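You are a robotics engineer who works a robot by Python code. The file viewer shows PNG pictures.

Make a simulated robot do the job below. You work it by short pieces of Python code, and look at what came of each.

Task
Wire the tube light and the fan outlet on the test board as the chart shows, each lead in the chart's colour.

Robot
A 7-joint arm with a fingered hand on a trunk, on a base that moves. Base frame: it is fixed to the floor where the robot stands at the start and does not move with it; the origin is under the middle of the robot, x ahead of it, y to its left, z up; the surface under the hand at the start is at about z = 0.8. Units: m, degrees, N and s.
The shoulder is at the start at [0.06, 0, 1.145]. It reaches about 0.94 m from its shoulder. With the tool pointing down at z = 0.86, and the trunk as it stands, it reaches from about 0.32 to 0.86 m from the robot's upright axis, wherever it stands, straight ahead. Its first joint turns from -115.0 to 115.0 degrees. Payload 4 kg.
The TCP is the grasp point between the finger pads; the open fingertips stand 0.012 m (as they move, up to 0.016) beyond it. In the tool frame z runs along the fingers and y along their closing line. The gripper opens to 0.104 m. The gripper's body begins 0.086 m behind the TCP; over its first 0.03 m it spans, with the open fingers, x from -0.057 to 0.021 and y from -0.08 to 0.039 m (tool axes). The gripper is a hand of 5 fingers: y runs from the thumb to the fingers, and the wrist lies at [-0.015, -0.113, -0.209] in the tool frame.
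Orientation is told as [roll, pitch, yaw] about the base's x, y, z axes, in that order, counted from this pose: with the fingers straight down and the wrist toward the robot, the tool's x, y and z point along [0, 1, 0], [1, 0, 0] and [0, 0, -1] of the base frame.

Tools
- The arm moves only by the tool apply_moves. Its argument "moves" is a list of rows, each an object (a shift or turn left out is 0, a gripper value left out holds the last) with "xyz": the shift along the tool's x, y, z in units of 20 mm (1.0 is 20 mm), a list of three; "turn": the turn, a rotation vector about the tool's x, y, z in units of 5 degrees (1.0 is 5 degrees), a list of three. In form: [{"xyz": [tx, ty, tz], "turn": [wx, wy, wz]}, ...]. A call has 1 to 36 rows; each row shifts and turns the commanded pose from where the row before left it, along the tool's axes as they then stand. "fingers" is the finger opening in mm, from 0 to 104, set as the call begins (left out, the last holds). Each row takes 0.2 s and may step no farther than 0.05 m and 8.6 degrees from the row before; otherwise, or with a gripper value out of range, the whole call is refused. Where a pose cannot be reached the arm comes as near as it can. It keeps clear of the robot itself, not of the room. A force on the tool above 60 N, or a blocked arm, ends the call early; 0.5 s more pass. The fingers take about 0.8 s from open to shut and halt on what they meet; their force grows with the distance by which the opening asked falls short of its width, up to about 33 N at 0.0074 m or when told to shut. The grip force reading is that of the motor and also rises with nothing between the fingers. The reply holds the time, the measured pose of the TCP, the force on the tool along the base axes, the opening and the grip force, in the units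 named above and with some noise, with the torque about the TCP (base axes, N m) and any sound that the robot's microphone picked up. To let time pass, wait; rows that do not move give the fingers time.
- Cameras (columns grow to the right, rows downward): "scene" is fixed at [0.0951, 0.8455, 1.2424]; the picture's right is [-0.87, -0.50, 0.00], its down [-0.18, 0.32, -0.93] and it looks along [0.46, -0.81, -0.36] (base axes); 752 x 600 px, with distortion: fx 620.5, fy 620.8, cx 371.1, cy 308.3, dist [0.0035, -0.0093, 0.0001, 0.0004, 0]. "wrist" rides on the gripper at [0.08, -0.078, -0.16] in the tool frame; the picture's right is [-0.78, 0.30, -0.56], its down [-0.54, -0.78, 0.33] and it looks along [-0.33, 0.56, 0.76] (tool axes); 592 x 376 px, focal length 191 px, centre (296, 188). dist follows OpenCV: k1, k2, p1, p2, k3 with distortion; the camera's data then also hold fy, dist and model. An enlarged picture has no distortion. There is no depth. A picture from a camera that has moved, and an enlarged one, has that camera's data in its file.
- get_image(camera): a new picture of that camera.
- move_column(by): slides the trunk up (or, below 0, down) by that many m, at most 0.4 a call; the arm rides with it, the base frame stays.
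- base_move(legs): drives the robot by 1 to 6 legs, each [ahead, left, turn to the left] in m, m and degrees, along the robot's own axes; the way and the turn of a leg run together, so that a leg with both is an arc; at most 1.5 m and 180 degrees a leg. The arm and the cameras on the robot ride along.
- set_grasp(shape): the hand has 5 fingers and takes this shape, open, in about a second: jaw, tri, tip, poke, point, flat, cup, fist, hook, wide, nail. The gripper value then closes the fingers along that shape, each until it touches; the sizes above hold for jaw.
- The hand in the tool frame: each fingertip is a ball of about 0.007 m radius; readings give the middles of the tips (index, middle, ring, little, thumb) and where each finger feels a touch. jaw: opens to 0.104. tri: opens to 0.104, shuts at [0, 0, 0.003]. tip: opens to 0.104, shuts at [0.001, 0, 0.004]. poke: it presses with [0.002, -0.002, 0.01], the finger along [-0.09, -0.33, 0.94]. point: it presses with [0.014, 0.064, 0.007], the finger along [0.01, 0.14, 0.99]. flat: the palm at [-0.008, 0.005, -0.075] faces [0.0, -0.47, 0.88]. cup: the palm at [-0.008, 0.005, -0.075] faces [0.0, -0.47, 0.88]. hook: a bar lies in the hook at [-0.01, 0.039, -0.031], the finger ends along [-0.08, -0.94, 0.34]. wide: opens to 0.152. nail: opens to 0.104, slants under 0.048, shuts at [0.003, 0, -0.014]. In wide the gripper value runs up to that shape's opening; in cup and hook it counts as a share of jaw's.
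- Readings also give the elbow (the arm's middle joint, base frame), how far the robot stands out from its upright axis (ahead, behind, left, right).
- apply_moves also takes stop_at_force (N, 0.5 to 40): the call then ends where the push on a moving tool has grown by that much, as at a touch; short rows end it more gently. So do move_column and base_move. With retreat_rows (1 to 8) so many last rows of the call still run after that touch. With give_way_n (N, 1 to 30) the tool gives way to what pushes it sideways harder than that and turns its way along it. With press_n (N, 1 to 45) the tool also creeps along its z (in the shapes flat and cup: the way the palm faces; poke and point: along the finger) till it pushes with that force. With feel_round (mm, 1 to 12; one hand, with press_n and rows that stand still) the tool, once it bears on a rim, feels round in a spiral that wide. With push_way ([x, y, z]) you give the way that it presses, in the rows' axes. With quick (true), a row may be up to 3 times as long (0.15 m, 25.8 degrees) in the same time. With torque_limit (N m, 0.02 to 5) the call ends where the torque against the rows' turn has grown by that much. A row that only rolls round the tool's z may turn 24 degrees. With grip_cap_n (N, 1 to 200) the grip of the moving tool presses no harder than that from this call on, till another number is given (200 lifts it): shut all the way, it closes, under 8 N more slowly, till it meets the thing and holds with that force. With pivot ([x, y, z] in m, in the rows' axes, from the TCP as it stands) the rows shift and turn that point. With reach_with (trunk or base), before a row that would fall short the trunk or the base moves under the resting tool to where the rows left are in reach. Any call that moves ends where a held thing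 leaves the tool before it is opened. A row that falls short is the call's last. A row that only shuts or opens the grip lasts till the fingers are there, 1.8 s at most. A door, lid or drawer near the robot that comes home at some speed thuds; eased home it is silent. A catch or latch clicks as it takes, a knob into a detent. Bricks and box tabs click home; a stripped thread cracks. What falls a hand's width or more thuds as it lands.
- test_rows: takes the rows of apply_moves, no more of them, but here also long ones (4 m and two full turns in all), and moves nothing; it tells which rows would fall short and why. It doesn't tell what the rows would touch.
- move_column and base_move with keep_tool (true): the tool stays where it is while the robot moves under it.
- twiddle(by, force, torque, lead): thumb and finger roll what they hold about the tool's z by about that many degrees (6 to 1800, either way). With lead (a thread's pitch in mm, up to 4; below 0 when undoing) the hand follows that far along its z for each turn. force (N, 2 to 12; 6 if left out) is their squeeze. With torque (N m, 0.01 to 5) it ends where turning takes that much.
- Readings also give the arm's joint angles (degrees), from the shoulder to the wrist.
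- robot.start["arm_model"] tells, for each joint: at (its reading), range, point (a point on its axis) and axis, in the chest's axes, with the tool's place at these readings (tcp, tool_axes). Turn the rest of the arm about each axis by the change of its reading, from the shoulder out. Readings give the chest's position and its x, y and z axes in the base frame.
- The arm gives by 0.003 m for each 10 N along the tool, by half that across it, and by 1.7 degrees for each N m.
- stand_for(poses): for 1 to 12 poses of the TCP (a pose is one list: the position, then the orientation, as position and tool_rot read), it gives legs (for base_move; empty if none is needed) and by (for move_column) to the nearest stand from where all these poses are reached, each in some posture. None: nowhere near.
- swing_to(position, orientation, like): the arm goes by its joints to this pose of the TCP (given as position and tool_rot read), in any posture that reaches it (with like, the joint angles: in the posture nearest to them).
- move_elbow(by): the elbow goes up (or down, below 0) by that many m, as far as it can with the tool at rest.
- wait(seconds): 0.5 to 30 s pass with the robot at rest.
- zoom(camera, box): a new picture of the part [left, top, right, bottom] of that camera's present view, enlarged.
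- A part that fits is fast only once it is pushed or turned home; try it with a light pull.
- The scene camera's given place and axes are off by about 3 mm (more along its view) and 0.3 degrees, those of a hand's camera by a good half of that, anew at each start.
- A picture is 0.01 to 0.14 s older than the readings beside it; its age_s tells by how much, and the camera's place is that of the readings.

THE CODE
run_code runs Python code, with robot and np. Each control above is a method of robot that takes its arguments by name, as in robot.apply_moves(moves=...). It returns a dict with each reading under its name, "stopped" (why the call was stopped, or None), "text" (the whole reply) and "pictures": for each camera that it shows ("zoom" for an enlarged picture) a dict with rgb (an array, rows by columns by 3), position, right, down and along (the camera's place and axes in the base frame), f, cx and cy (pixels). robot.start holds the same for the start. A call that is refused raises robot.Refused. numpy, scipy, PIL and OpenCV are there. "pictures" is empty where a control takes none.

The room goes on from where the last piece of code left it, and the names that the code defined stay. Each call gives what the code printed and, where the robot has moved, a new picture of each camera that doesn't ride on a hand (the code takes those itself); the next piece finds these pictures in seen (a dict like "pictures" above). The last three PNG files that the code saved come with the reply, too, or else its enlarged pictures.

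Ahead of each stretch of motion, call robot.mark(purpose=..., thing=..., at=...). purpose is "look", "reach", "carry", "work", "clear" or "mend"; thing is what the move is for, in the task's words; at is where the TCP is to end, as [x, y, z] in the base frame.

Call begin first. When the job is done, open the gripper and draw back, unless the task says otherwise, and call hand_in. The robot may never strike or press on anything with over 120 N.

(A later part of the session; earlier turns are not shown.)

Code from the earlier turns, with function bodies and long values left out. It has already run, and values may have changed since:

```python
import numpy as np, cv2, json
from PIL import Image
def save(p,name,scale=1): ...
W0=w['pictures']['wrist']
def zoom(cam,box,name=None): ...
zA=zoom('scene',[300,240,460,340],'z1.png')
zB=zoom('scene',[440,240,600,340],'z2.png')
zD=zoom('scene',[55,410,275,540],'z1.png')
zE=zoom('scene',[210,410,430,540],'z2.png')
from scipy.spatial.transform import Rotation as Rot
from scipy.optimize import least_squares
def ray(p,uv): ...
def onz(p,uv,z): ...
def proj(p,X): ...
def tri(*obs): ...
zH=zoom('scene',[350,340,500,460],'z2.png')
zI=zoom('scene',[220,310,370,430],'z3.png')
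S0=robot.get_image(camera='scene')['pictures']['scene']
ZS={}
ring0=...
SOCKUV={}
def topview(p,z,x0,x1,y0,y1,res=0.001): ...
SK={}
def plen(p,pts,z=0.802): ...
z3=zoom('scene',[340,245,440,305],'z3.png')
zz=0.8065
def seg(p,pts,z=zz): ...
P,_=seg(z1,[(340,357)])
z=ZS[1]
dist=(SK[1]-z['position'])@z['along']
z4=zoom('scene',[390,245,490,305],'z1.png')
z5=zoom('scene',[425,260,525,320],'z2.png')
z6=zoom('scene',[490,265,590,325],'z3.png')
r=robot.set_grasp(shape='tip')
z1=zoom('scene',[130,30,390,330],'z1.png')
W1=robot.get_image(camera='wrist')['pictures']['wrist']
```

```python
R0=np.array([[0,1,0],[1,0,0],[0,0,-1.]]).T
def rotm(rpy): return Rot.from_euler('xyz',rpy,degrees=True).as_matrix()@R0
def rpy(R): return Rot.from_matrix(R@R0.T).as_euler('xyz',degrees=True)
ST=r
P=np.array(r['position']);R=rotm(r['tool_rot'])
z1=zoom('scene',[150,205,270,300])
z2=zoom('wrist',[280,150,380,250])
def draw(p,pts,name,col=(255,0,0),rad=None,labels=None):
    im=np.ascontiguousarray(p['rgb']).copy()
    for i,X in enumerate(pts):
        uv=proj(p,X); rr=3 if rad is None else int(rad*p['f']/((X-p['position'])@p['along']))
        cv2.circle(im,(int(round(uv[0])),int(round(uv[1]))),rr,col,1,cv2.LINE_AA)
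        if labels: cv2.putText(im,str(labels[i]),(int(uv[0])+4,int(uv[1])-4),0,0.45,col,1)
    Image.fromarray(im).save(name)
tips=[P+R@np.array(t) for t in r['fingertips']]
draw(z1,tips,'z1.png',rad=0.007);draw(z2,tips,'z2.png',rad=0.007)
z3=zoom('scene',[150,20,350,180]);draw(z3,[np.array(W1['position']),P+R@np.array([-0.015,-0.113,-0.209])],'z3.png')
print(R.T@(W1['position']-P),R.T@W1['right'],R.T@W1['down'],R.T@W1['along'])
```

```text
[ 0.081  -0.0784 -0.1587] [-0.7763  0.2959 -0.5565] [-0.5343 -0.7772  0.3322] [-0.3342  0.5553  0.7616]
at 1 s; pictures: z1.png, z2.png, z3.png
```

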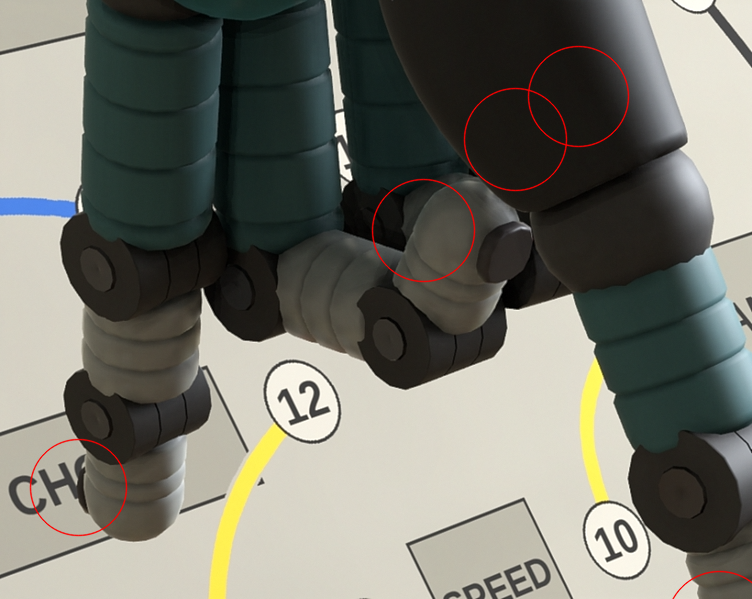

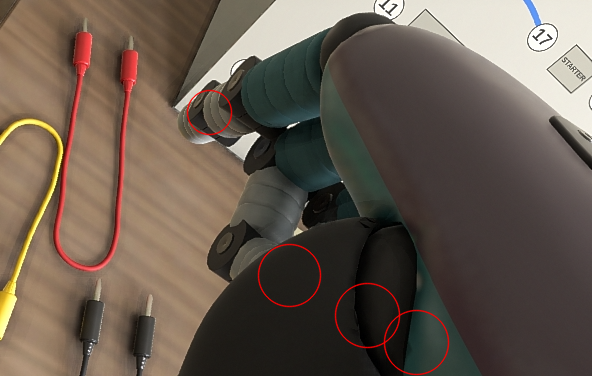

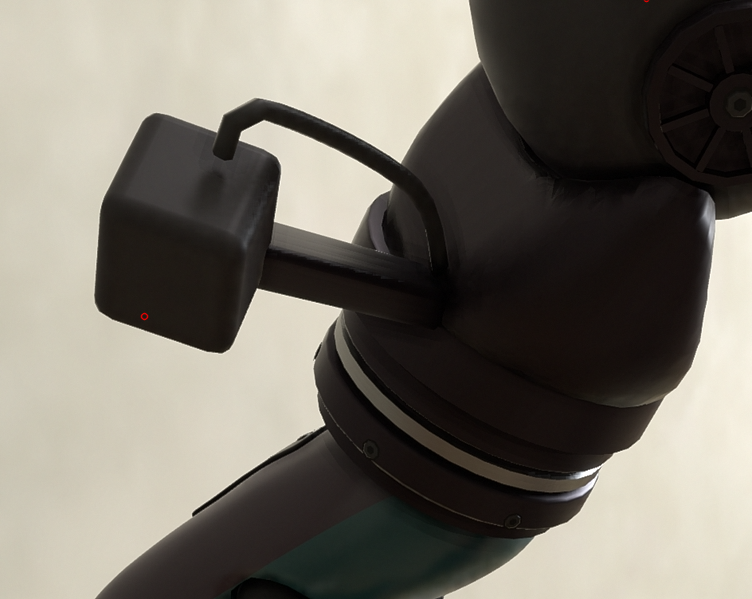

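```python
for i in range(4):
    g=robot.get_image(camera='wrist'); p=g['pictures']['wrist']; print(p['position'],p['right'],p['along'],p['f'])
print(g['text'],g['taken'])
AM=robot.start['arm_model']
q0=np.array(AM['at']);AX=np.array(AM['axis']);AX/=np.linalg.norm(AX,axis=1)[:,None];PT=np.array(AM['point']);QR=np.array(AM['range'])
TCP0=np.array(AM['tcp']);TA=np.array(AM['tool_axes']).T
def fk(q,chest=(0,0,0),Rc=np.eye(3)):
    Rr=np.eye(3);t=np.zeros(3);pts=[];axs=[]
    for i in range(7):
        pts.append(Rr@PT[i]+t);axs.append(Rr@AX[i])
        Ri=Rot.from_rotvec(AX[i]*np.radians(q[i]-q0[i])).as_matrix()
        t=t+Rr@(PT[i]-Ri@PT[i]);Rr=Rr@Ri
    c=np.array(chest)
    return Rc@(Rr@TCP0+t)+c,Rc@Rr@TA,np.array(pts)@Rc.T+c,np.array(axs)@Rc.T
print(fk(q0,robot.start['chest position']))
t=robot.test_rows(moves=[{'xyz':[-2,2,8],'turn':[0,0,-9]}]); print(t)
# wall and chart
print('wall foot',onz(zA,(20,189),0.8),onz(zA,(283,86),0.8))
print('chart',onz(zD,(292,112),0.8),onz(zA,(129,430),0.8), onz(S0,(57,384),0.8))
print('chart top',tri((S0,(37,213)),(W0,(381,91.5))))
z1=zoom('scene',[220,170,400,330],'z1.png')
```

```text
[0.3866 0.5582 1.2203] [ 0.2959 -0.7744  0.5592] [ 0.5553 -0.3369 -0.7604] 190.9
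[0.3866 0.5582 1.2203] [ 0.2959 -0.7744  0.5592] [ 0.5553 -0.3369 -0.7604] 190.9
[0.3866 0.5582 1.2203] [ 0.2959 -0.7744  0.5592] [ 0.5553 -0.3369 -0.7604] 190.9
[0.3866 0.5582 1.2203] [ 0.2959 -0.7744  0.5592] [ 0.5553 -0.3369 -0.7604] 190.9
taken 
(array([0.4632, 0.475 , 1.0645]), array([[-0.0005,  1.    ,  0.002 ],
       [ 1.    ,  0.0004,  0.0043],
       [ 0.0043,  0.002 , -1.    ]]), array([[0.06  , 0.0007, 1.0448],
       [0.0599, 0.0005, 1.1448],
       [0.0679, 0.0769, 1.2162],
       [0.0866, 0.2554, 1.383 ],
       [0.1707, 0.3206, 1.3479],
       [0.3493, 0.4591, 1.2734],
       [0.3916, 0.4593, 1.2176]]), array([[ 0.0008,  0.0024, -1.    ],
       [-0.9945,  0.1048, -0.0005],
       [ 0.0764,  0.7285,  0.6808],
       [-0.648 ,  0.5552, -0.5214],
       [ 0.7506,  0.5818, -0.3133],
       [-0.6524,  0.5773, -0.491 ],
       [ 0.6034,  0.0037, -0.7974]]))
{'stopped': None, 'text': 'every row is in reach\nfingertips at the last pose, as now bent (base frame): [[0.544, 0.478, 0.9], [0.507, 0.427, 0.945], [0.515, 0.413, 0.954], [0.522, 0.404, 0.958], [0.462, 0.394, 0.901]]', 'every row is in reach': '', 'fingertips at the last pose, as now bent (base frame)': [[0.544, 0.478, 0.9], [0.507, 0.427, 0.945], [0.515, 0.413, 0.954], [0.522, 0.404, 0.958], [0.462, 0.394, 0.901]], 'pictures': {}}
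wall foot [ 0.9259 -0.2909  0.8   ] [ 0.9092 -0.5215  0.8   ]
chart [0.7199 0.3746 0.8   ] [ 0.702  -0.0514  0.8   ] [0.9082 0.3659 0.8   ]
chart top (array([0.8593, 0.3759, 1.0676]), array([0.0025, 0.0025]))
at 1 s; pictures: scene, z1.png
```

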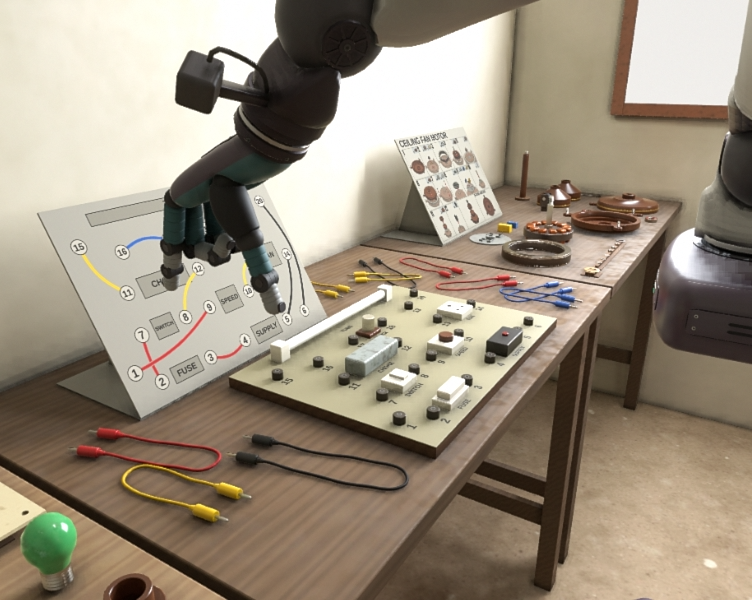

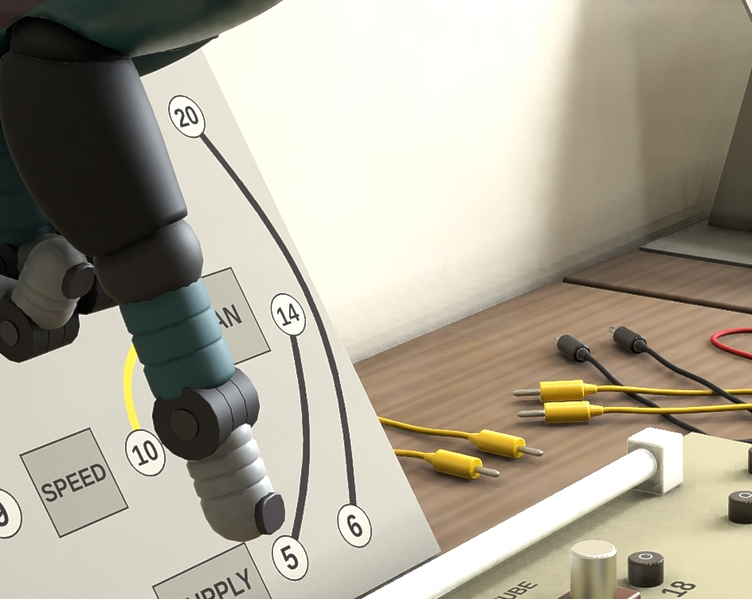

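```python
zb=zoom('scene',[220,240,600,470])
ZB=0.818
def hgt(p,uvb,uvt,z=ZB):
    B=onz(p,uvb,z); o,d=ray(p,uvt); t=((B-o)[:2]@d[:2])/(d[:2]@d[:2]); return B,(o+t*d)[2]
print('choke',hgt(zH,(75,187),(72,122)))
print('switch',hgt(zH,(264,269),(264,232)))
print('fuse',hgt(zH,(502,355),(503,318)))
print('speed',hgt(zH,(510,76),(511,40)))
print('holder',hgt(zI,(308,265),(305,186)))
print('board',hgt(zH,(430,596),(431,534),0.8),hgt(zI,(47,386),(45,334),0.8),hgt(zB,(548,474),(550,432),0.8),onz(zA,(443,278),ZB))
print('supply',hgt(zb,(562,304),(562,275)),'fan',hgt(z5,(276,528),(276,480)),'starter',hgt(zA,(331,529),(331,509)))
# board frame
ey=SK[2]-SK[6];ey=SK[16]-SK[19];ey/=np.linalg.norm(ey);ex=np.array([ey[1],-ey[0],0]);print(ex,ey)
O=SK[9].copy()
for k in SK: print(k,np.round([(SK[k]-O)@ex*1000,(SK[k]-O)@ey*1000],1),end='; ')
Image.fromarray(cv2.resize(topview(S0,0.83,0.3,0.75,-0.3,0.3),None,fx=2,fy=2,interpolation=cv2.INTER_CUBIC)).save('t.png')
```

```text
choke (array([0.5032, 0.1499, 0.818 ]), np.float64(0.839157521384514))
switch (array([0.4332, 0.1658, 0.818 ]), np.float64(0.8296000640162061))
fuse (array([0.3577, 0.1757, 0.818 ]), np.float64(0.8291353925844326))
speed (array([0.422 , 0.0177, 0.818 ]), np.float64(0.8304603229969936))
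holder (array([0.6374, 0.1727, 0.818 ]), np.float64(0.8445921052061258))
board (array([0.3399, 0.2598, 0.8   ]), np.float64(0.8175792228454517)) (array([0.6784, 0.2464, 0.8   ]), np.float64(0.8171202305529308)) (array([ 0.3167, -0.2202,  0.8   ]), np.float64(0.8173589483032258)) [ 0.6549 -0.2309  0.818 ]
supply (array([ 0.3484, -0.0154,  0.818 ]), np.float64(0.8428849650027531)) fan (array([ 0.4624, -0.1237,  0.818 ]), np.float64(0.830232272988374)) starter (array([0.564 , 0.0269, 0.818 ]), np.float64(0.8257382842737443))
[ 0.9989 -0.0467  0.    ] [0.0467 0.9989 0.    ]
1 [-49.9 185.3]; 2 [-79.9 150. ]; 3 [-80.   44.7]; 4 [-79.9 -40.6]; 5 [ -79.9 -161.2]; 6 [ -80.  -216.3]; 7 [  0.  145.3]; 8 [ 0.  55.1]; 9 [0. 0.]; 10 [  -0.1 -100.3]; 11 [ 69.8 135.7]; 12 [ 69.8 -14.5]; 13 [  59.8 -139.9]; 14 [  39.8 -240.3]; 15 [159.5 176.1]; 16 [134.6 111. ]; 17 [134.6  15.8]; 18 [134.5 -74.2]; 19 [ 134.6 -169.5]; 20 [ 159.5 -234.3];
at 1 s; pictures: t.png
```

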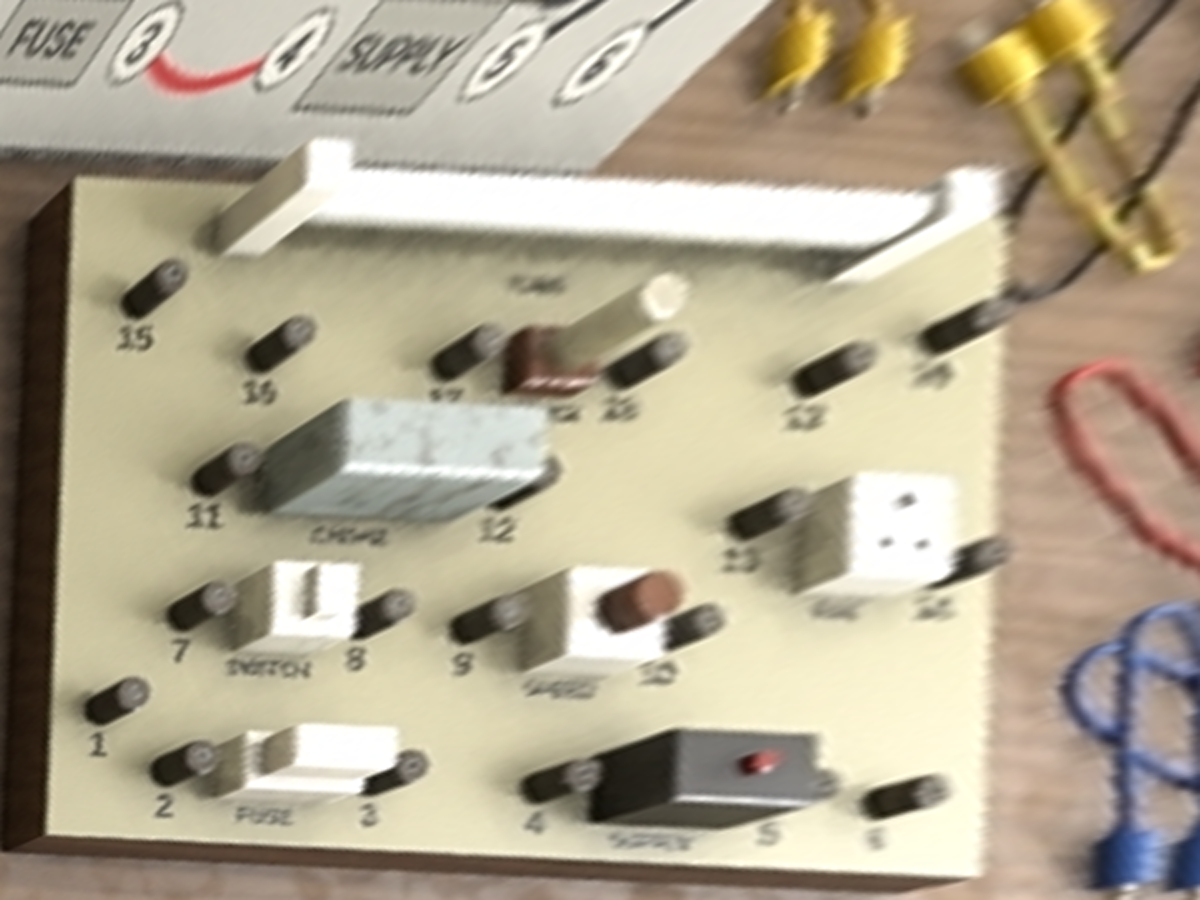

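```python
NOM={1:(-50,185),2:(-80,150),3:(-80,45),4:(-80,-40),5:(-80,-160),6:(-80,-215),7:(0,145),8:(0,55),9:(0,0),10:(0,-100),11:(70,135),12:(70,-15),13:(60,-140),14:(40,-240),15:(160,175),16:(135,110),17:(135,15),18:(135,-75),19:(135,-170),20:(160,-235)}
def socks(b):  # b = x,y,z,yaw
    c,s=np.cos(b[3]),np.sin(b[3])
    return {k:np.array([b[0]+(c*v[0]-s*v[1])/1000,b[1]+(s*v[0]+c*v[1])/1000,b[2]]) for k,v in NOM.items()}
def scam(p,e):
    q=dict(p);Rm=Rot.from_rotvec(e[3:6]).as_matrix()
    q['position']=np.array(p['position'])+e[:3]
    for k in('right','down','along'): q[k]=Rm@np.array(p[k])
    return q
def f(x):
    s=socks(x[:4]);e=np.r_[0,0,0,x[4:6],0]
    return np.concatenate([proj(scam(ZS[k],e),s[k])-SOCKUV[k] for k in NOM])
r=least_squares(f,[0.445,0.0457,0.83,-0.0467,0,0],loss='soft_l1',x_scale=0.001);print(r.x,np.round(r.fun,1))
DOWN=np.array([0,0,-1.])
def hv(deg): return np.array([np.cos(np.radians(deg)),np.sin(np.radians(deg)),0])
def Rpick(udeg,th=37):
    u=hv(udeg);t=np.radians(th);z=DOWN*np.cos(t)+u*np.sin(t);x=u*np.cos(t)-DOWN*np.sin(t)
    return np.stack([x,np.cross(z,x),z],1)
def Rins(wdeg,a=53):
    w=hv(wdeg);t=np.radians(a);z=DOWN*np.cos(t)+w*np.sin(t);x=DOWN*np.sin(t)-w*np.cos(t)
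    return np.stack([x,np.cross(z,x),z],1)
def rod(a,t):
    K=np.array([[0,-a[2],a[1]],[a[2],0,-a[0]],[-a[1],a[0],0]]);return np.eye(3)+np.sin(t)*K+(1-np.cos(t))*K@K
def fk(q,chest=(0,0,0),Rc=np.eye(3)):
    Rr=np.eye(3);t=np.zeros(3);pts=[];axs=[]
    for i in range(7):
        pts.append(Rr@PT[i]+t);axs.append(Rr@AX[i])
        Ri=rod(AX[i],np.radians(q[i]-q0[i]))
        t=t+Rr@(PT[i]-Ri@PT[i]);Rr=Rr@Ri
    c=np.array(chest)
    return Rc@(Rr@TCP0+t)+c,Rc@Rr@TA,np.array(pts)@Rc.T+c,np.array(axs)@Rc.T
def ik(p,R,q,chest,it=60,ns=0.0):
    q=np.array(q,float)
    for _ in range(it):
        P_,R_,pts,axs=fk(q,chest)
        e=np.r_[p-P_,0.3*Rot.from_matrix(R@R_.T).as_rotvec()]
        if np.linalg.norm(e)<2e-4 and (ns==0 or _>5): break
        J=np.vstack([np.cross(axs,P_-pts).T,0.3*axs.T])
        Ji=J.T@np.linalg.inv(J@J.T+1e-4*np.eye(6))
        dq=Ji@e
        if ns:
            mid=QR.mean(1);half=(QR[:,1]-QR[:,0])/2
            dq+=(np.eye(7)-Ji@J)@(-ns*((q-mid)/half)**5)
        dq=np.degrees(dq);m=np.abs(dq).max()
        if m>12:dq*=12/m
        q=np.clip(q+dq,QR[:,0],QR[:,1])
    return q,np.linalg.norm(e)
def margin(q): return np.minimum(q-QR[:,0],QR[:,1]-q).min()
rng=np.random.default_rng(0)
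def best(p,R,chest,n=8):
    out=[]
    for i in range(n):
        s=q0+rng.normal(0,1,7)*[50,20,30,20,60,30,90];s=np.clip(s,QR[:,0]+10,QR[:,1]-10)
        q,e=ik(p,R,s,chest,ns=0.1)
        if e<2e-3: out.append((margin(q),q))
    return max(out,key=lambda t:t[0]) if out else None
picks={'yL':((0.51,0.435),185),'rL':((0.725,0.425),18),'kL':((0.547,0.336),12),'yR1':((0.76,-0.17),170),'yR2':((0.75,-0.255),38),'kR':((0.8,-0.38),-50),'rRf':((0.61,-0.39),160),'rRn':((0.46,-0.40),225),'bT':((0.335,-0.325),180),'bB':((0.35,-0.415),243),'2ndR':((0.5,-0.3),270),'2ndL':((0.5,0.33),90)}
for cz in (1.145,1.3):
  for n,(xy,u) in picks.items():
    b=best(np.r_[xy,0.81],Rpick(u),(0,0.003,cz))
    print(cz,n,None if b is None else (round(b[0]),np.round(b[1])))
```

```text
[ 0.4459  0.0471  0.8317 -0.0474  0.0003 -0.0036] [-0.1 -0.1 -0.  -0.1 -0.  -0.1  0.1 -0.   0.   0.3 -0.1  0.   0.   0.1  0.   0.1  0.1  0.1 -0.  -0.   0.  -0.1  0.3 -0.2 -0.   0.  -0.  -0.2 -0.1
  0.1 -0.   0.1 -0.   0.  -0.1 -0.1  0.1  0.1 -0.  -0.1]
1.145 yL None
1.145 rL None
1.145 kL (52, array([-47.,  72.,   7.,  73., 109., -63.,  12.]))
1.145 yR1 None
1.145 yR2 (61, array([40., 79., 25., 63.,  9., -7., 11.]))
1.145 kR None
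1.145 rRf None
1.145 rRn None
1.145 bT (15, array([  36.,   82.,  -23.,   52.,   23.,  100., -135.]))
1.145 bB (17, array([  4., 111., -90.,  63.,  59.,  92., 155.]))
1.145 2ndR (14, array([-14., 101., -75.,  61.,  41.,  81., 158.]))
1.145 2ndL (45, array([ -9.,  66.,  24., 107.,   1., -37.,  22.]))
1.3 yL None
1.3 rL None
1.3 kL (27, array([-83., 122., -81.,  53.,  54.,  54., 145.]))
1.3 yR1 None
1.3 yR2 (37, array([ 11., 107., -44.,  39., -35., -25., 127.]))
1.3 kR None
1.3 rRf None
1.3 rRn None
1.3 bT (14, array([  49.,  108.,    9.,   21.,   -6.,  101., -123.]))
1.3 bB (22, array([  17.,  113.,  -64.,   39., -142.,  -81.,   -1.]))
1.3 2ndR (23, array([ 16., 102.,  -1.,  36., 141., -80.,  17.]))
1.3 2ndL (64, array([-45.,  90., -16.,  88.,  -7., -48.,  73.]))
at 1 s; pictures: none, as the robot has not moved
```

```python
BSC=r.x.copy()
def pose6(p,R): return [float(v) for v in np.r_[p,rpy(R)]]
for n,(xy,u) in picks.items():
    try:
        t=robot.stand_for(poses=[pose6(np.r_[xy,0.812],Rpick(u))]); print(n,t['text'])
    except robot.Refused as e: print(n,'ref',e)
t=robot.stand_for(poses=[pose6(np.r_[0.76,-0.17,0.812],Rpick(170,0))]); print(t['text'])
t=robot.stand_for(poses=[pose6(np.r_[picks[n][0],0.812],Rpick(picks[n][1])) for n in ('yL','rL','kL')]); print(t['text'])
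t=robot.stand_for(poses=[pose6(np.r_[picks[n][0],0.812],Rpick(picks[n][1])) for n in ('yR2','kR','rRf','rRn','bT','bB')]); print(t['text'])
z1=zoom('scene',[400,130,752,600],'z1.png')
z2=zoom('wrist',[150,300,330,376],'z2.png')
print(onz(S0,(545,590),0),onz(S0,(535,585),0),onz(S0,(556,585),0))
```

```text
yL legs: [[0.15, 0.075, 0.0]]
by: 0.0
rL legs: [[0.15, 0.15, 0.0]]
by: 0.0
kL legs: []
by: 0.0
yR1 legs: [[0.3, -0.075, 0.0]]
by: 0.0
yR2 legs: [[0.075, 0.0, 0.0]]
by: 0.0
kR legs: [[0.225, -0.075, 0.0]]
by: 0.0
rRf legs: [[0.3, -0.075, 0.0]]
by: 0.0
rRn legs: [[0.15, -0.075, 0.0]]
by: 0.0
bT legs: [[0.075, -0.075, 0.0]]
by: 0.0
bB legs: [[0.0, -0.075, 0.0]]
by: 0.0
2ndR legs: [[0.075, 0.0, 0.0]]
by: 0.0
2ndL legs: []
by: 0.0
legs: [[0.225, -0.075, 0.0]]
by: 0.0
legs: [[0.15, 0.15, 0.0]]
by: 0.0
legs: [[0.3, -0.075, 0.0]]
by: 0.0
[ 0.3102 -0.4225  0.    ] [ 0.3369 -0.4261  0.    ] [ 0.2901 -0.4528  0.    ]
at 1 s; pictures: scene, z1.png, z2.png
```

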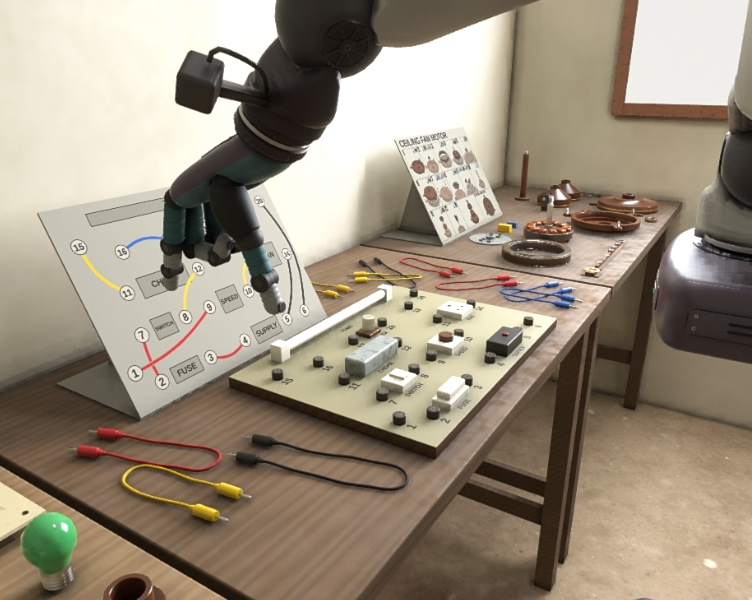

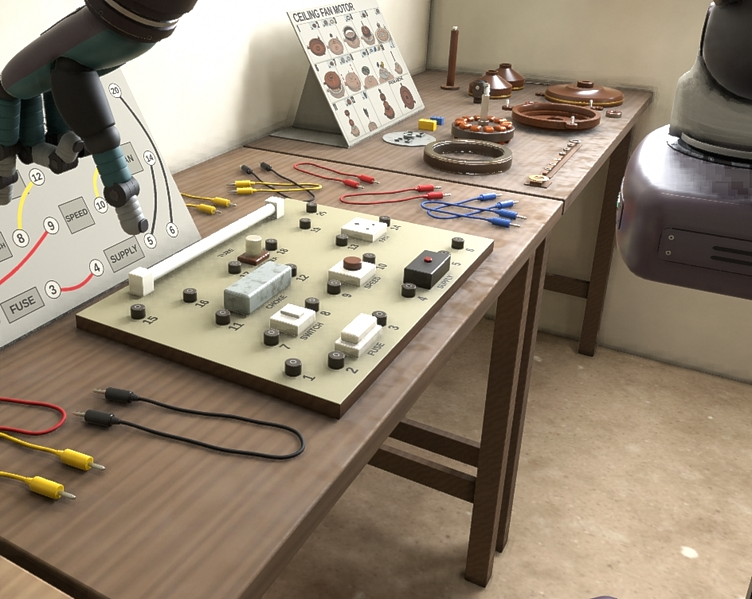

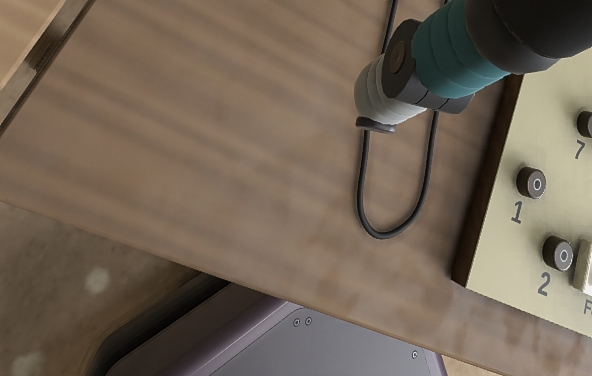

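```python
from scipy.ndimage import map_coordinates, gaussian_filter
def corr(p,e,cam):
    """picture with corrected pose; e in the camera's own axes"""
    q=dict(p);C=np.stack([p['right'],p['down'],p['along']],1)
    U,_,Vt=np.linalg.svd(C);C=U@Vt
    q['position']=np.array(p['position'])+C@e[:3]
    C2=C@Rot.from_rotvec(e[3:6]).as_matrix()
    q['right'],q['down'],q['along']=C2.T
    return q
CAL={'wrist':np.zeros(6),'scene':np.zeros(6),'board':np.array([0.4459,0.0471,0.83,-0.0474])}
def C_(p,cam): return corr(p,CAL[cam],cam)
def lite(p): return {k:v for k,v in p.items() if k!='rgb'}
def zoomat(cam,full,X,half=50):
    uv=proj(C_(full,cam),X);H,W=full['rgb'].shape[:2];hh=half*H/W
    if (X-full['position'])@full['along']<0.03 or not(0<uv[0]<W and 0<uv[1]<H): return None
    u=np.clip(uv[0],half,W-half);v=np.clip(uv[1],hh,H-hh)
    return zoom(cam,[u-half,v-hh,u+half,v+hh])
def findring(z,cam,X,search=30):
    p=C_(z,cam);a=np.linspace(0,2*np.pi,32,endpoint=False);c=np.stack([np.cos(a),np.sin(a),0*a],1)
    g=gaussian_filter(z['rgb'].astype(float).mean(2),0.6);uv=proj(p,X)
    r0,r1,r2=[proj(p,X+c*r) for r in(0.00283,0.0014,0.0046)]
    def sc(d):
        d=np.atleast_2d(d)
        s=[map_coordinates(g,[(r[None,:,1]+d[:,1:2]),(r[None,:,0]+d[:,0:1])],order=1,mode='nearest') for r in(r0,r1,r2)]
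        m=s[0]-np.maximum(s[1],s[2]); return m.mean(1)-0.3*m.std(1)
    D=np.stack(np.meshgrid(np.arange(-search,search+1),np.arange(-search,search+1)),-1).reshape(-1,2).astype(float)
    s=sc(D);d=D[s.argmax()]
    D=d+np.stack(np.meshgrid(np.arange(-1,1.01,.1),np.arange(-1,1.01,.1)),-1).reshape(-1,2);s=sc(D)
    return uv+D[s.argmax()],s.max(),D[s.argmax()]
OBS=[('scene',lite(ZS[k]),k,SOCKUV[k],0) for k in NOM]
VIEW=[0]
def ringview(search=30,keys=None,thr=18,show=True):
    full=robot.get_image(camera='wrist')['pictures']['wrist'];s=socks(CAL['board']);VIEW[0]+=1;out=[]
    for k in (keys or NOM):
        z=zoomat('wrist',full,s[k])
        if z is None: continue
        uv,sc,d=findring(z,'wrist',s[k],search)
        if sc>thr: OBS.append(('wrist',lite(z),k,uv,VIEW[0]));out.append((k,int(sc),np.round(d,1).tolist()))
    if show: print(out)
    return full
def calib(show=True):
    def f(x):
        e={'wrist':x[:6],'scene':x[6:12]};s=socks(x[12:16])
        r=[(proj(corr(p,e[c],c),s[k])-uv)/(0.3 if c=='scene' else 0.7) for c,p,k,uv,v in OBS]
        return np.concatenate(r+[x[:3]/0.002,x[3:6]/0.0035,x[6:9]/0.004,x[9:12]/0.005,[(x[14]-0.83)/0.01]])
    r=least_squares(f,np.r_[CAL['wrist'],CAL['scene'],CAL['board']],x_scale=0.001,loss='soft_l1',f_scale=2)
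    CAL['wrist'],CAL['scene'],CAL['board']=r.x[:6],r.x[6:12],r.x[12:]
    SK.update(socks(CAL['board']))
    if show:
        print({k:v for k,v in CAL.items()});print('sd',np.sqrt(np.diag(np.linalg.inv(r.jac.T@r.jac)))*1000)
        res=r.fun[:2*len(OBS)].reshape(-1,2)
        for v in sorted(set(o[4] for o in OBS)):
            m=np.array([o[4]==v for o in OBS]);print('view',v,m.sum(),'mean',res[m].mean(0).round(2),'rms',np.sqrt((res[m]**2).mean()).round(2))
ringview();calib()
```

```text
[(1, 77, [-0.8, -15.6]), (2, 58, [-0.2, -16.6]), (7, 83, [-1.1, -14.9]), (8, 78, [-0.5, -15.4]), (9, 56, [-0.2, -15.5]), (10, 45, [0.6, -16.0]), (11, 49, [-1.8, -13.6])]
{'wrist': array([ 0.0004,  0.0004, -0.0002,  0.0005, -0.0016,  0.0026]), 'scene': array([-0.0022,  0.0015, -0.0007,  0.0015, -0.0051,  0.0015]), 'board': array([ 0.4506,  0.0507,  0.8306, -0.0432])}
sd [1.8128 1.8449 1.7995 2.7003 2.1447 2.6957 2.282  2.0669 1.9283 0.1508 2.8691 1.1334 2.6132 1.9116 2.0801 3.0795]
view 0 20 mean [0.   0.01] rms 0.35
view 1 7 mean [-0. -0.] rms 0.2
at 1 s; pictures: 090_zoom.png, 091_zoom.png, 092_zoom.png
```

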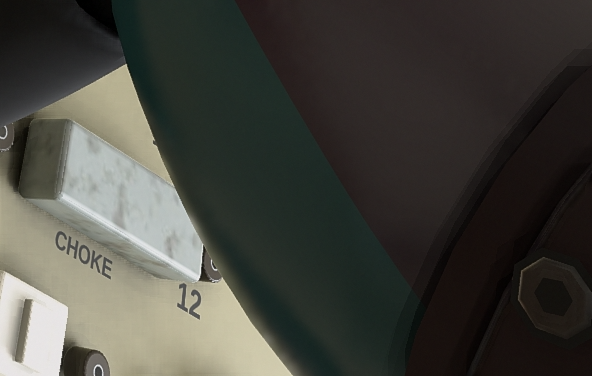

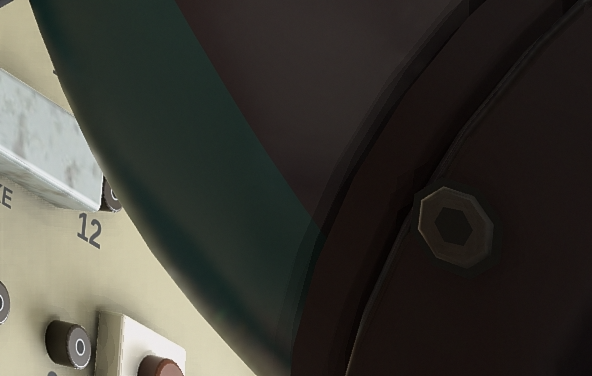

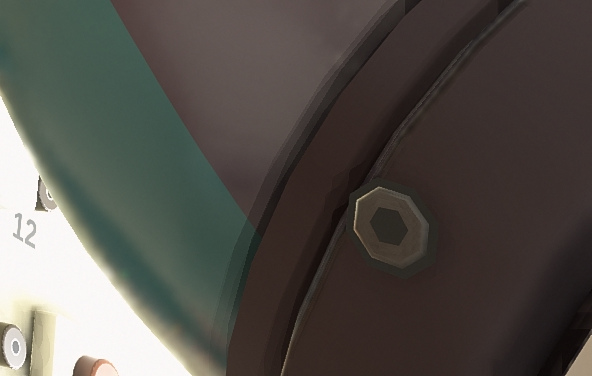

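```python
from scipy.interpolate import CubicSpline, PchipInterpolator
from scipy.spatial.transform import RotationSpline, Slerp
def handsph(g):
    h=g/2
    L=[(0.001,h+.007,.003,.007),(0.002,h*.8+.017,-.011,.009),(0.005,h*.4+.036,-.028,.010),(0.007,h*.2+.038,-.05,.009),(0.008,.038,-.072,.012),
       (0,-h-.007,.003,.007),(0.002,-h*.8-.019,-.015,.010),(0.004,-h*.5-.026,-.034,.009),(0.006,-h*.3-.028,-.055,.014),(0.008,-.028,-.085,.016),
       (-.0096,.004,-.027,.009),(-.011,.028,-.033,.009),(-.025,0,-.037,.009),(-.027,.024,-.04,.009),(-.038,-.002,-.043,.009),(-.043,.02,-.048,.009),(-.045,.025,-.08,.012),
       (-.015,.01,-.09,.028),(-.038,-.005,-.1,.02),(-.015,-.03,-.11,.033),(-.015,-.065,-.145,.043),(-.015,-.09,-.178,.045),(-.015,-.113,-.209,.05),
       (0.084,-.085,-.169,.024),(0.05,-.08,-.16,.012)]
    return np.array(L)
HN=['itip','idip','ipip','iprox','imcp','ttip','tip','tprox','tmcp','tbase','mdip','mpip','rdip','rpip','ldip','lpip','lmcp','palm','palm2','palm3','wr1','wr2','wr3','cam','camarm']
PARTS={'board':(55,-30,170,240,-.012),'switch':(0,100,18,20,.005),'fuse':(-80,97.5,14,28,.011),'speed':(0,-50,22,22,0),'knob':(0,-50,11,11,.009),'choke':(70,60,18,48,.010),'supply':(-80,-100,17,36,.017),'fan':(50,-190,25,22,0),'starterb':(135,-30,14,14,-.004),'starter':(135,-30,9,9,.019),'tube':(197,-30,10,168,.015)}
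PLUGGED={}
EXTRA=[]  # (name,point,radius)
def b2w(x,y,z=None):
    b=CAL['board'];c,s=np.cos(b[3]),np.sin(b[3]);return np.array([b[0]+(c*x-s*y)/1000,b[1]+(s*x+c*y)/1000,b[2]-0.012 if z is None else z])
def w2b(P):
    b=CAL['board'];c,s=np.cos(b[3]),np.sin(b[3]);P=np.asarray(P);d=P[...,:2]-b[:2]
    return np.stack([c*d[...,0]+s*d[...,1],-s*d[...,0]+c*d[...,1]],-1)*1000
def envd(P):
    B=w2b(P)/1000;z=P[:,2]-CAL['board'][2];D={}
    def box(cx,cy,hx,hy,top):
        q=np.stack([abs(B[:,0]-cx/1e3)-hx/1e3,abs(B[:,1]-cy/1e3)-hy/1e3,z-top],1)
        return np.linalg.norm(np.maximum(q,0),axis=1)+np.minimum(q.max(1),0)
    for n,v in PARTS.items(): D[n]=box(*v)
    D['table']=box(160,0,320,3000,-.030)
    for k,v in NOM.items():
        rr=np.hypot(B[:,0]-v[0]/1e3,B[:,1]-v[1]/1e3)
        q=np.stack([rr-.0085,z-(0.045 if k in PLUGGED else 0)],1)
        D[('P%d' if k in PLUGGED else 's%d')%k]=np.linalg.norm(np.maximum(q,0),axis=1)+np.minimum(q.max(1),0)
    D['wall']=0.487-B[:,0]
    s=(B[:,0]-.258)*.47+(z+.03)*.883;n=-(B[:,0]-.258)*.883+(z+.03)*.47
    q=np.stack([np.maximum(n,0),np.maximum(abs(B[:,1]-.125)-.218,0),np.maximum(s-.305,0)],1);D['chart']=np.linalg.norm(q,axis=1)
    for nm,X,rad in EXTRA: D[nm]=np.linalg.norm(P[:,None]-np.atleast_2d(X)[None],axis=2).min(1)-rad
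    return D
def clear(p,R,g=0.03,skip=(),n=3,notips=False):
    S=handsph(g);P_=p+S[:,:3]@R.T;D=envd(P_);out=[]
    for k,d in D.items():
        if k in skip: continue
        d=d-S[:,3]
        if notips and k in('table','board'): d[[0,5]]=1
        i=d.argmin();out.append((round(d[i]*1000,1),k,HN[i]))
    return [(float(a),b,c) for a,b,c in sorted(out)[:n]]
def path(way,vmax=0.04,wmax=7.5,ease=2.0):
    """way: list of (p,R); smooth curve through them, eased at both ends"""
    Ps=np.array([w[0] for w in way],float);Rs=Rot.from_matrix(np.array([w[1] for w in way]))
    d=np.maximum(np.linalg.norm(np.diff(Ps,axis=0),axis=1)/vmax,np.degrees((Rs[:-1].inv()*Rs[1:]).magnitude())/wmax)+1e-3
    t=np.r_[0,np.cumsum(d)];cs=PchipInterpolator(t,Ps);rs=Slerp(t,Rs)
    tt=np.linspace(0,t[-1],400);pp=cs(tt);rr=rs(tt)
    ds=np.maximum(np.linalg.norm(np.diff(pp,axis=0),axis=1)/vmax,np.degrees((rr[:-1].inv()*rr[1:]).magnitude())/wmax)+1e-9
    s=np.r_[0,np.cumsum(ds)];L=s[-1];n=1
    while True:
        i=np.arange(n)+.5;v=np.minimum(1,np.minimum(i+.25,n-i+.25)/ease)
        if v.sum()>=L: break
        n+=1
    tk=np.clip(np.interp(np.cumsum(v)/v.sum()*L,s,tt),0,t[-1])
    return list(zip(cs(tk),rs(tk).as_matrix()))
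def torows(p,R,poses):
    rows=[]
    for p2,R2 in poses:
        rows.append({'xyz':[float(v) for v in R.T@(p2-p)/0.02],'turn':[float(v) for v in np.degrees(Rot.from_matrix(R.T@R2).as_rotvec())/5]});p,R=p2,R2
    return rows
def cur(): return np.array(ST['position']),rotm(ST['tool_rot'])
def check(poses,g=0.03,q=None,chest=None,skip=(),verbose=False,notips=False):
    q=np.array(ST['joint angles'] if q is None else q);chest=np.array(ST['chest position'] if chest is None else chest);worst=(1e9,);me=0;mm=999;arm=9
    for i,(p,R) in enumerate(poses):
        q,e=ik(p,R,q,chest,ns=0.15);me=max(me,e);mm=min(mm,margin(q))
        c=clear(p,R,g,skip,1,notips)[0]
        pts=fk(q,chest)[2];A=np.linspace(pts[3],pts[5],6);da=min(d.min() for d in envd(A).values())-0.055;arm=min(arm,da)
        if c[0]<worst[0]: worst=c+(i,)
        if verbose: print(i,p,np.round(q),round(e,4),c)
    print('rows',len(poses),'ik err %.4f margin %.0f'%(me,mm),'q end',np.round(q),'clear',worst,'arm %.3f'%arm)
    return q
ZT=CAL['board'][2]-0.030
z6c=C_(z6,'scene')
for a,b in [((659,393),(495,364)),((696,347),(538,314))]:
    A,B=onz(z6c,a,ZT+.006),onz(z6c,b,ZT+.006);print(A,B,np.linalg.norm(A-B),np.degrees(np.arctan2(*(A-B)[1::-1])))
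p,R=cur()
Rg=Rpick(178,33);pg=np.array([0.345,-0.32,0.81])
way=[(p,R),(np.array([0.47,0.1,1.03]),Rpick(135,15)),(pg-Rg[:,2]*0.03+[0,0,0.03],Rg)]
poses=path(way);q=check(poses,verbose=True)
print(robot.test_rows(moves=torows(p,R,poses))['text'])
```

```text
[ 0.3101 -0.3166  0.8066] [ 0.352  -0.3168  0.8066] 0.041861148990615785 179.63642544060224
[ 0.3094 -0.3553  0.8066] [ 0.3517 -0.3601  0.8066] 0.04260478315218277 173.50512542176574
0 [0.4655 0.4618 1.0618] [-82.  45. -43.  78.  -0.  42.  54.] 0.0 (251.2, 'table', 'itip')
1 [0.4667 0.4273 1.0612] [-80.  38. -40.  86.  -2.  35.  49.] 0.0 (250.4, 'table', 'itip')
2 [0.4677 0.3879 1.0597] [-74.  32. -35.  95.  -3.  28.  41.] 0.0 (248.8, 'table', 'itip')
3 [0.4685 0.3485 1.0574] [-65.  26. -28. 102.  -2.  22.  31.] 0.0 (240.2, 's1', 'ttip')
4 [0.4691 0.3092 1.0545] [-51.  21. -18. 107.   4.  17.  16.] 0.0 (224.4, 's1', 'ttip')
5 [0.4695 0.2699 1.0509] [-31.  18.  -2. 111.  14.  15.  -4.] 0.0 (214.3, 's1', 'ttip')
6 [0.4698 0.2307 1.0468] [ -8.  17.  15. 114.  27.  17. -28.] 0.0 (207.5, 's7', 'ttip')
7 [0.4699 0.1915 1.0421] [  9.  18.  26. 115.  37.  21. -48.] 0.0 (197.3, 'switch', 'ttip')
8 [0.47   0.1523 1.0371] [ 21.  20.  31. 115.  42.  27. -62.] 0.0 (188.1, 'choke', 'itip')
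9 [0.47   0.1132 1.0318] [ 29.  23.  32. 113.  42.  35. -72.] 0.0 (182.7, 'choke', 'itip')
10 [0.4695 0.0742 1.0259] [ 34.  26.  30. 110.  39.  42. -77.] 0.0 (176.8, 'choke', 'itip')
11 [0.4668 0.0357 1.0181] [ 37.  30.  29. 107.  35.  49. -81.] 0.0 (169.1, 'knob', 'ttip')
12 [ 0.4621 -0.0023  1.0084] [ 40.  33.  27. 103.  31.  55. -85.] 0.0 (159.5, 'knob', 'itip')
13 [ 0.4557 -0.0395  0.9972] [ 43.  37.  26.  99.  27.  61. -88.] 0.0 (148.0, 'knob', 'itip')
14 [ 0.4476 -0.0761  0.9846] [ 45.  41.  25.  95.  23.  66. -91.] 0.0 (139.1, 'supply', 'ttip')
15 [ 0.4383 -0.1118  0.9707] [ 47.  46.  24.  90.  19.  71. -94.] 0.0 (129.2, 'supply', 'itip')
16 [ 0.4278 -0.1468  0.9558] [ 49.  50.  23.  86.  14.  76. -97.] 0.0 (118.0, 'supply', 'itip')
17 [ 0.4165 -0.1811  0.94  ] [  51.   54.   22.   81.   10.   81. -100.] 0.0 (109.1, 'fan', 'itip')
18 [ 0.4043 -0.2148  0.9234] [  52.   59.   22.   75.    6.   85. -103.] 0.0 (94.9, 's6', 'itip')
19 [ 0.3916 -0.2479  0.9061] [  53.   63.   21.   70.    2.   90. -107.] 0.0 (78.5, 'board', 'itip')
20 [ 0.3784 -0.2805  0.8883] [  54.   68.   20.   64.   -3.   94. -111.] 0.0 (72.4, 'board', 'itip')
21 [ 0.3665 -0.3086  0.8722] [  55.   72.   20.   58.   -6.   98. -114.] 0.0 (62.2, 'table', 'ttip')
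22 [ 0.3613 -0.3206  0.8652] [  55.   74.   20.   55.   -8.   99. -116.] 0.0 (55.1, 'table', 'ttip')
rows 23 ik err 0.0000 margin 16 q end [  55.   74.   20.   55.   -8.   99. -116.] clear (55.1, 'table', 'ttip', 22) arm 0.177
every row is in reach
fingertips at the last pose, as now bent (base frame): [[0.36, -0.263, 0.861], [0.391, -0.326, 0.893], [0.409, -0.33, 0.892], [0.42, -0.332, 0.889], [0.357, -0.38, 0.861]]
at 1 s; pictures: scene
```

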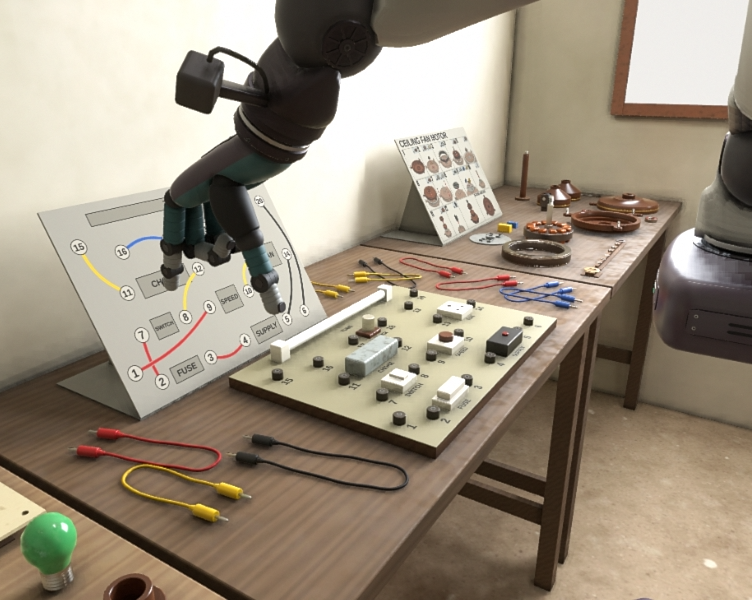

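```python
LOG=[]
def brief(r):
    print('t',r['t'],'pos',r['position'],'rot',r['tool_rot'],'F',r['wrist_force'],'gap',r['finger_gap'],'grip',r['grasp_force'],'q',r['joint angles'],'stopped',r['stopped'])
    ex={k:v for k,v in r.items() if k not in robot.start}
    if ex: print(ex)
def run(poses,start=None,quiet=False,**kw):
    global ST,CMD
    p,R=start if start is not None else CMD
    rows=torows(p,R,poses)
    r=robot.apply_moves(moves=rows,**kw);ST=r;LOG.append({k:v for k,v in r.items() if k!='pictures'})
    if r['stopped'] or 'press_n' in kw: CMD=cur()
    else: CMD=poses[-1]
    if not quiet:
        brief(r);pm,Rm=cur();print('  off mm',(pm-poses[-1][0])*1000,'deg',np.degrees(Rot.from_matrix(Rm@poses[-1][1].T).as_rotvec()).round(2))
    return r
CMD=(np.array([0.4648,0.4767,1.0618]),R0.copy())
robot.mark(purpose='reach',thing='first plug of the blue lead for 16-17',at=[0.341,-0.317,0.81])
mid=(np.array([0.47,0.06,1.02]),Rpick(138,17))
poses=path([CMD,mid])
r=run(poses,fingers=26)
print(r['text'])
W=ringview();calib();save(W,'w.png',2)
```

```text
t 4.5 pos [0.4695, 0.059, 1.0215] rot [17.0, -0.1, 48.1] F [-0.2, -0.6, 0.3] gap 0.0239 grip 0.1 q [12.4, 24.6, 1.6, 110.1, 53.3, 51.6, -90.2] stopped None
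{"joints allow a turn about the tool's z of": [240.0, -160.0]}
  off mm [-0.5 -1.   1.5] deg [ 0.07 -0.07  0.1 ]
t: 4.5
position: [0.4695, 0.059, 1.0215]
tool_rot: [17.0, -0.1, 48.1]
wrist_force: [-0.2, -0.6, 0.3]
wrist_torque: [0.03, 0.0, 0.0]
finger_gap: 0.0239
grasp_force: 0.1
shape: tip
fingertips: [[-0.0003, 0.0203, 0.004], [-0.0093, -0.0047, -0.0468], [-0.0246, -0.0072, -0.0561], [-0.0358, -0.0079, -0.0621], [-0.0004, -0.0208, 0.0021]]
joint angles: [12.4, 24.6, 1.6, 110.1, 53.3, 51.6, -90.2]
elbow: [0.2011, -0.027, 1.4621]
joints allow a turn about the tool's z of: [240.0, -160.0]
trunk travel left (down, up): [-0.725, 0.265]
robot x, y, heading: [0.0004, 0.0027, 0.2]
stands out: [0.547, 0.276, 0.276, 0.276]
chest position: [0.0019, -0.0003, 1.1453]
chest axes: [[1.0, 0.0, -0.0013], [0.0, 1.0, -0.0005], [0.0013, 0.0005, 1.0]]
[(1, 111, [6.5, 6.6]), (2, 114, [7.0, 7.1]), (3, 111, [8.9, 8.4]), (4, 98, [10.7, 9.3]), (7, 106, [6.7, 6.2]), (8, 100, [7.8, 6.9]), (9, 113, [8.8, 7.2]), (10, 104, [10.7, 8.3]), (11, 97, [6.3, 5.4]), (13, 115, [10.7, 7.5]), (15, 98, [5.2, 4.4]), (18, 103, [8.5, 5.8]), (19, 111, [10.1, 6.3]), (20, 52, [10.8, 6.3])]
{'wrist': array([ 0.0012, -0.0012,  0.0022,  0.0025, -0.0014,  0.0018]), 'scene': array([-0.0032,  0.0013,  0.0017,  0.0015, -0.0078,  0.0005]), 'board': array([ 0.4549,  0.0503,  0.8298, -0.0403])}
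sd [1.2949 1.4492 1.2658 1.2598 1.523  1.6984 2.1222 1.7974 0.8597 0.1506 1.9522 0.7796 0.6987 0.9207 1.8451 2.0932]
view 0 20 mean [0.   0.01] rms 0.35
view 1 7 mean [ 0.03 -0.04] rms 0.41
view 2 14 mean [-0.    0.01] rms 0.2
at 5 s; pictures: scene, w.png
```

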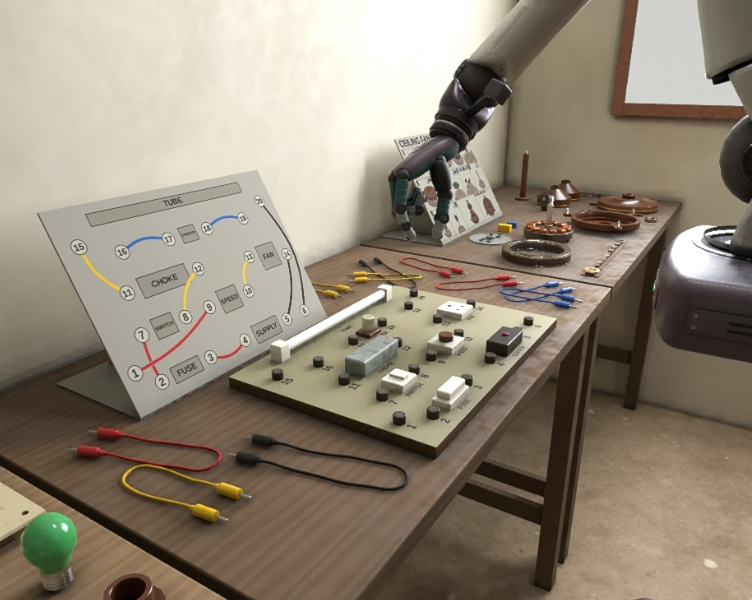

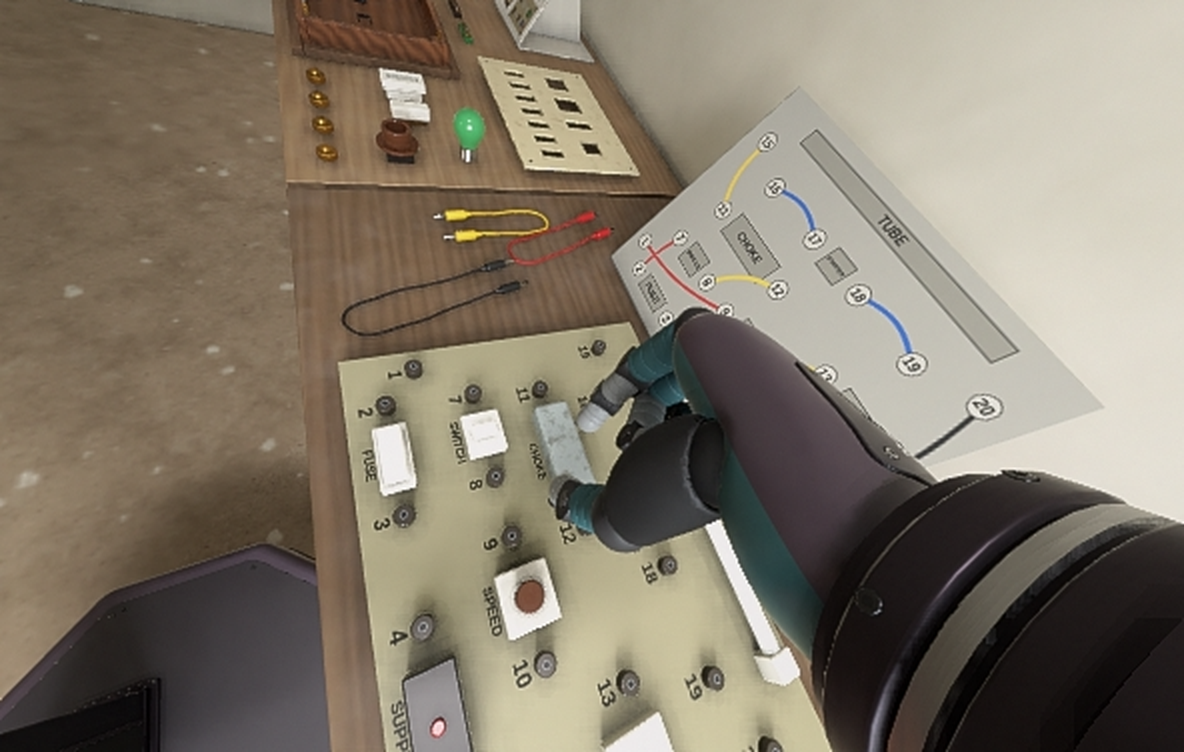

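```python
zc=zoom('scene',[30,160,340,420],'chart.png')
ZT=CAL['board'][2]-0.030
z6c=C_(z6,'scene')
for a,b in [((659,393),(495,364)),((696,347),(538,314))]:
    A,B=onz(z6c,a,ZT+.006),onz(z6c,b,ZT+.006);print(A,B,np.linalg.norm(A-B),np.degrees(np.arctan2(*(A-B)[1::-1])))
Rg=Rpick(180,35);pg=np.array([0.348,-0.317,0.808])
poses=path([CMD,(np.array([0.42,-0.18,0.94]),Rpick(166,28)),(pg-Rg[:,2]*0.015+[0,0,0.018],Rg)]);q=check(poses)
r=run(poses)
W=ringview();calib();save(W,'w.png',2)
zw=zoomat('wrist',W,pg);save(zw,'z1.png')
```

```text
[ 0.3154 -0.3174  0.8058] [ 0.3573 -0.3176  0.8058] 0.041861226185170235 179.80093766448053
[ 0.3148 -0.3562  0.8058] [ 0.3572 -0.3609  0.8058] 0.04260486248154269 173.6696617720101
rows 13 ik err 0.0000 margin 17 q end [  49.   76.    9.   55.   -2.   98. -120.] clear (29.0, 'table', 'ttip', 12) arm 0.146
t 8.3 pos [0.3563, -0.3163, 0.8384] rot [34.9, -0.1, 90.0] F [-0.8, 0.3, 0.6] gap 0.0239 grip 0.0 q [41.3, 76.3, -8.6, 54.5, 12.9, 99.0, -129.1] stopped None
{"joints allow a turn about the tool's z of": [290.0, -40.0]}
  off mm [-0.3036  0.7     0.1127] deg [ 0.1 -0.1 -0. ]
[(1, 45, [-0.2, -1.5]), (3, 50, [-0.5, -1.4]), (4, 84, [-0.7, -1.6]), (5, 125, [-1.1, -1.1]), (6, 132, [-1.6, -0.6]), (7, 50, [0.1, -1.3]), (8, 53, [-0.0, -1.2]), (9, 72, [0.1, -1.1]), (10, 96, [-0.0, -0.8]), (12, 84, [0.6, -0.6]), (13, 90, [0.9, 0.1]), (14, 98, [1.0, 1.3]), (15, 47, [0.6, -0.4]), (16, 56, [0.8, -0.5]), (17, 64, [1.1, -0.2]), (18, 85, [1.6, 0.3]), (19, 99, [2.2, 1.2]), (20, 90, [3.8, 3.0])]
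{'wrist': array([ 0.0035, -0.0037, -0.0002,  0.0021, -0.0014,  0.0008]), 'scene': array([-0.0038, -0.0027,  0.0006,  0.0015, -0.0085,  0.0002]), 'board': array([ 0.4563,  0.0505,  0.834 , -0.0395])}
sd [0.4169 0.8263 0.5458 0.3203 0.5132 0.5068 0.9244 0.8687 0.4888 0.1506 0.5498 0.2628 0.354  0.4316 0.9513 0.5722]
view 0 20 mean [0.   0.01] rms 0.35
view 1 7 mean [ 0.09 -0.21] rms 0.56
view 2 14 mean [-0.04 -0.13] rms 0.39
view 3 18 mean [0.05 0.13] rms 0.42
at 8 s; pictures: scene, chart.png, w.png, z1.png
```

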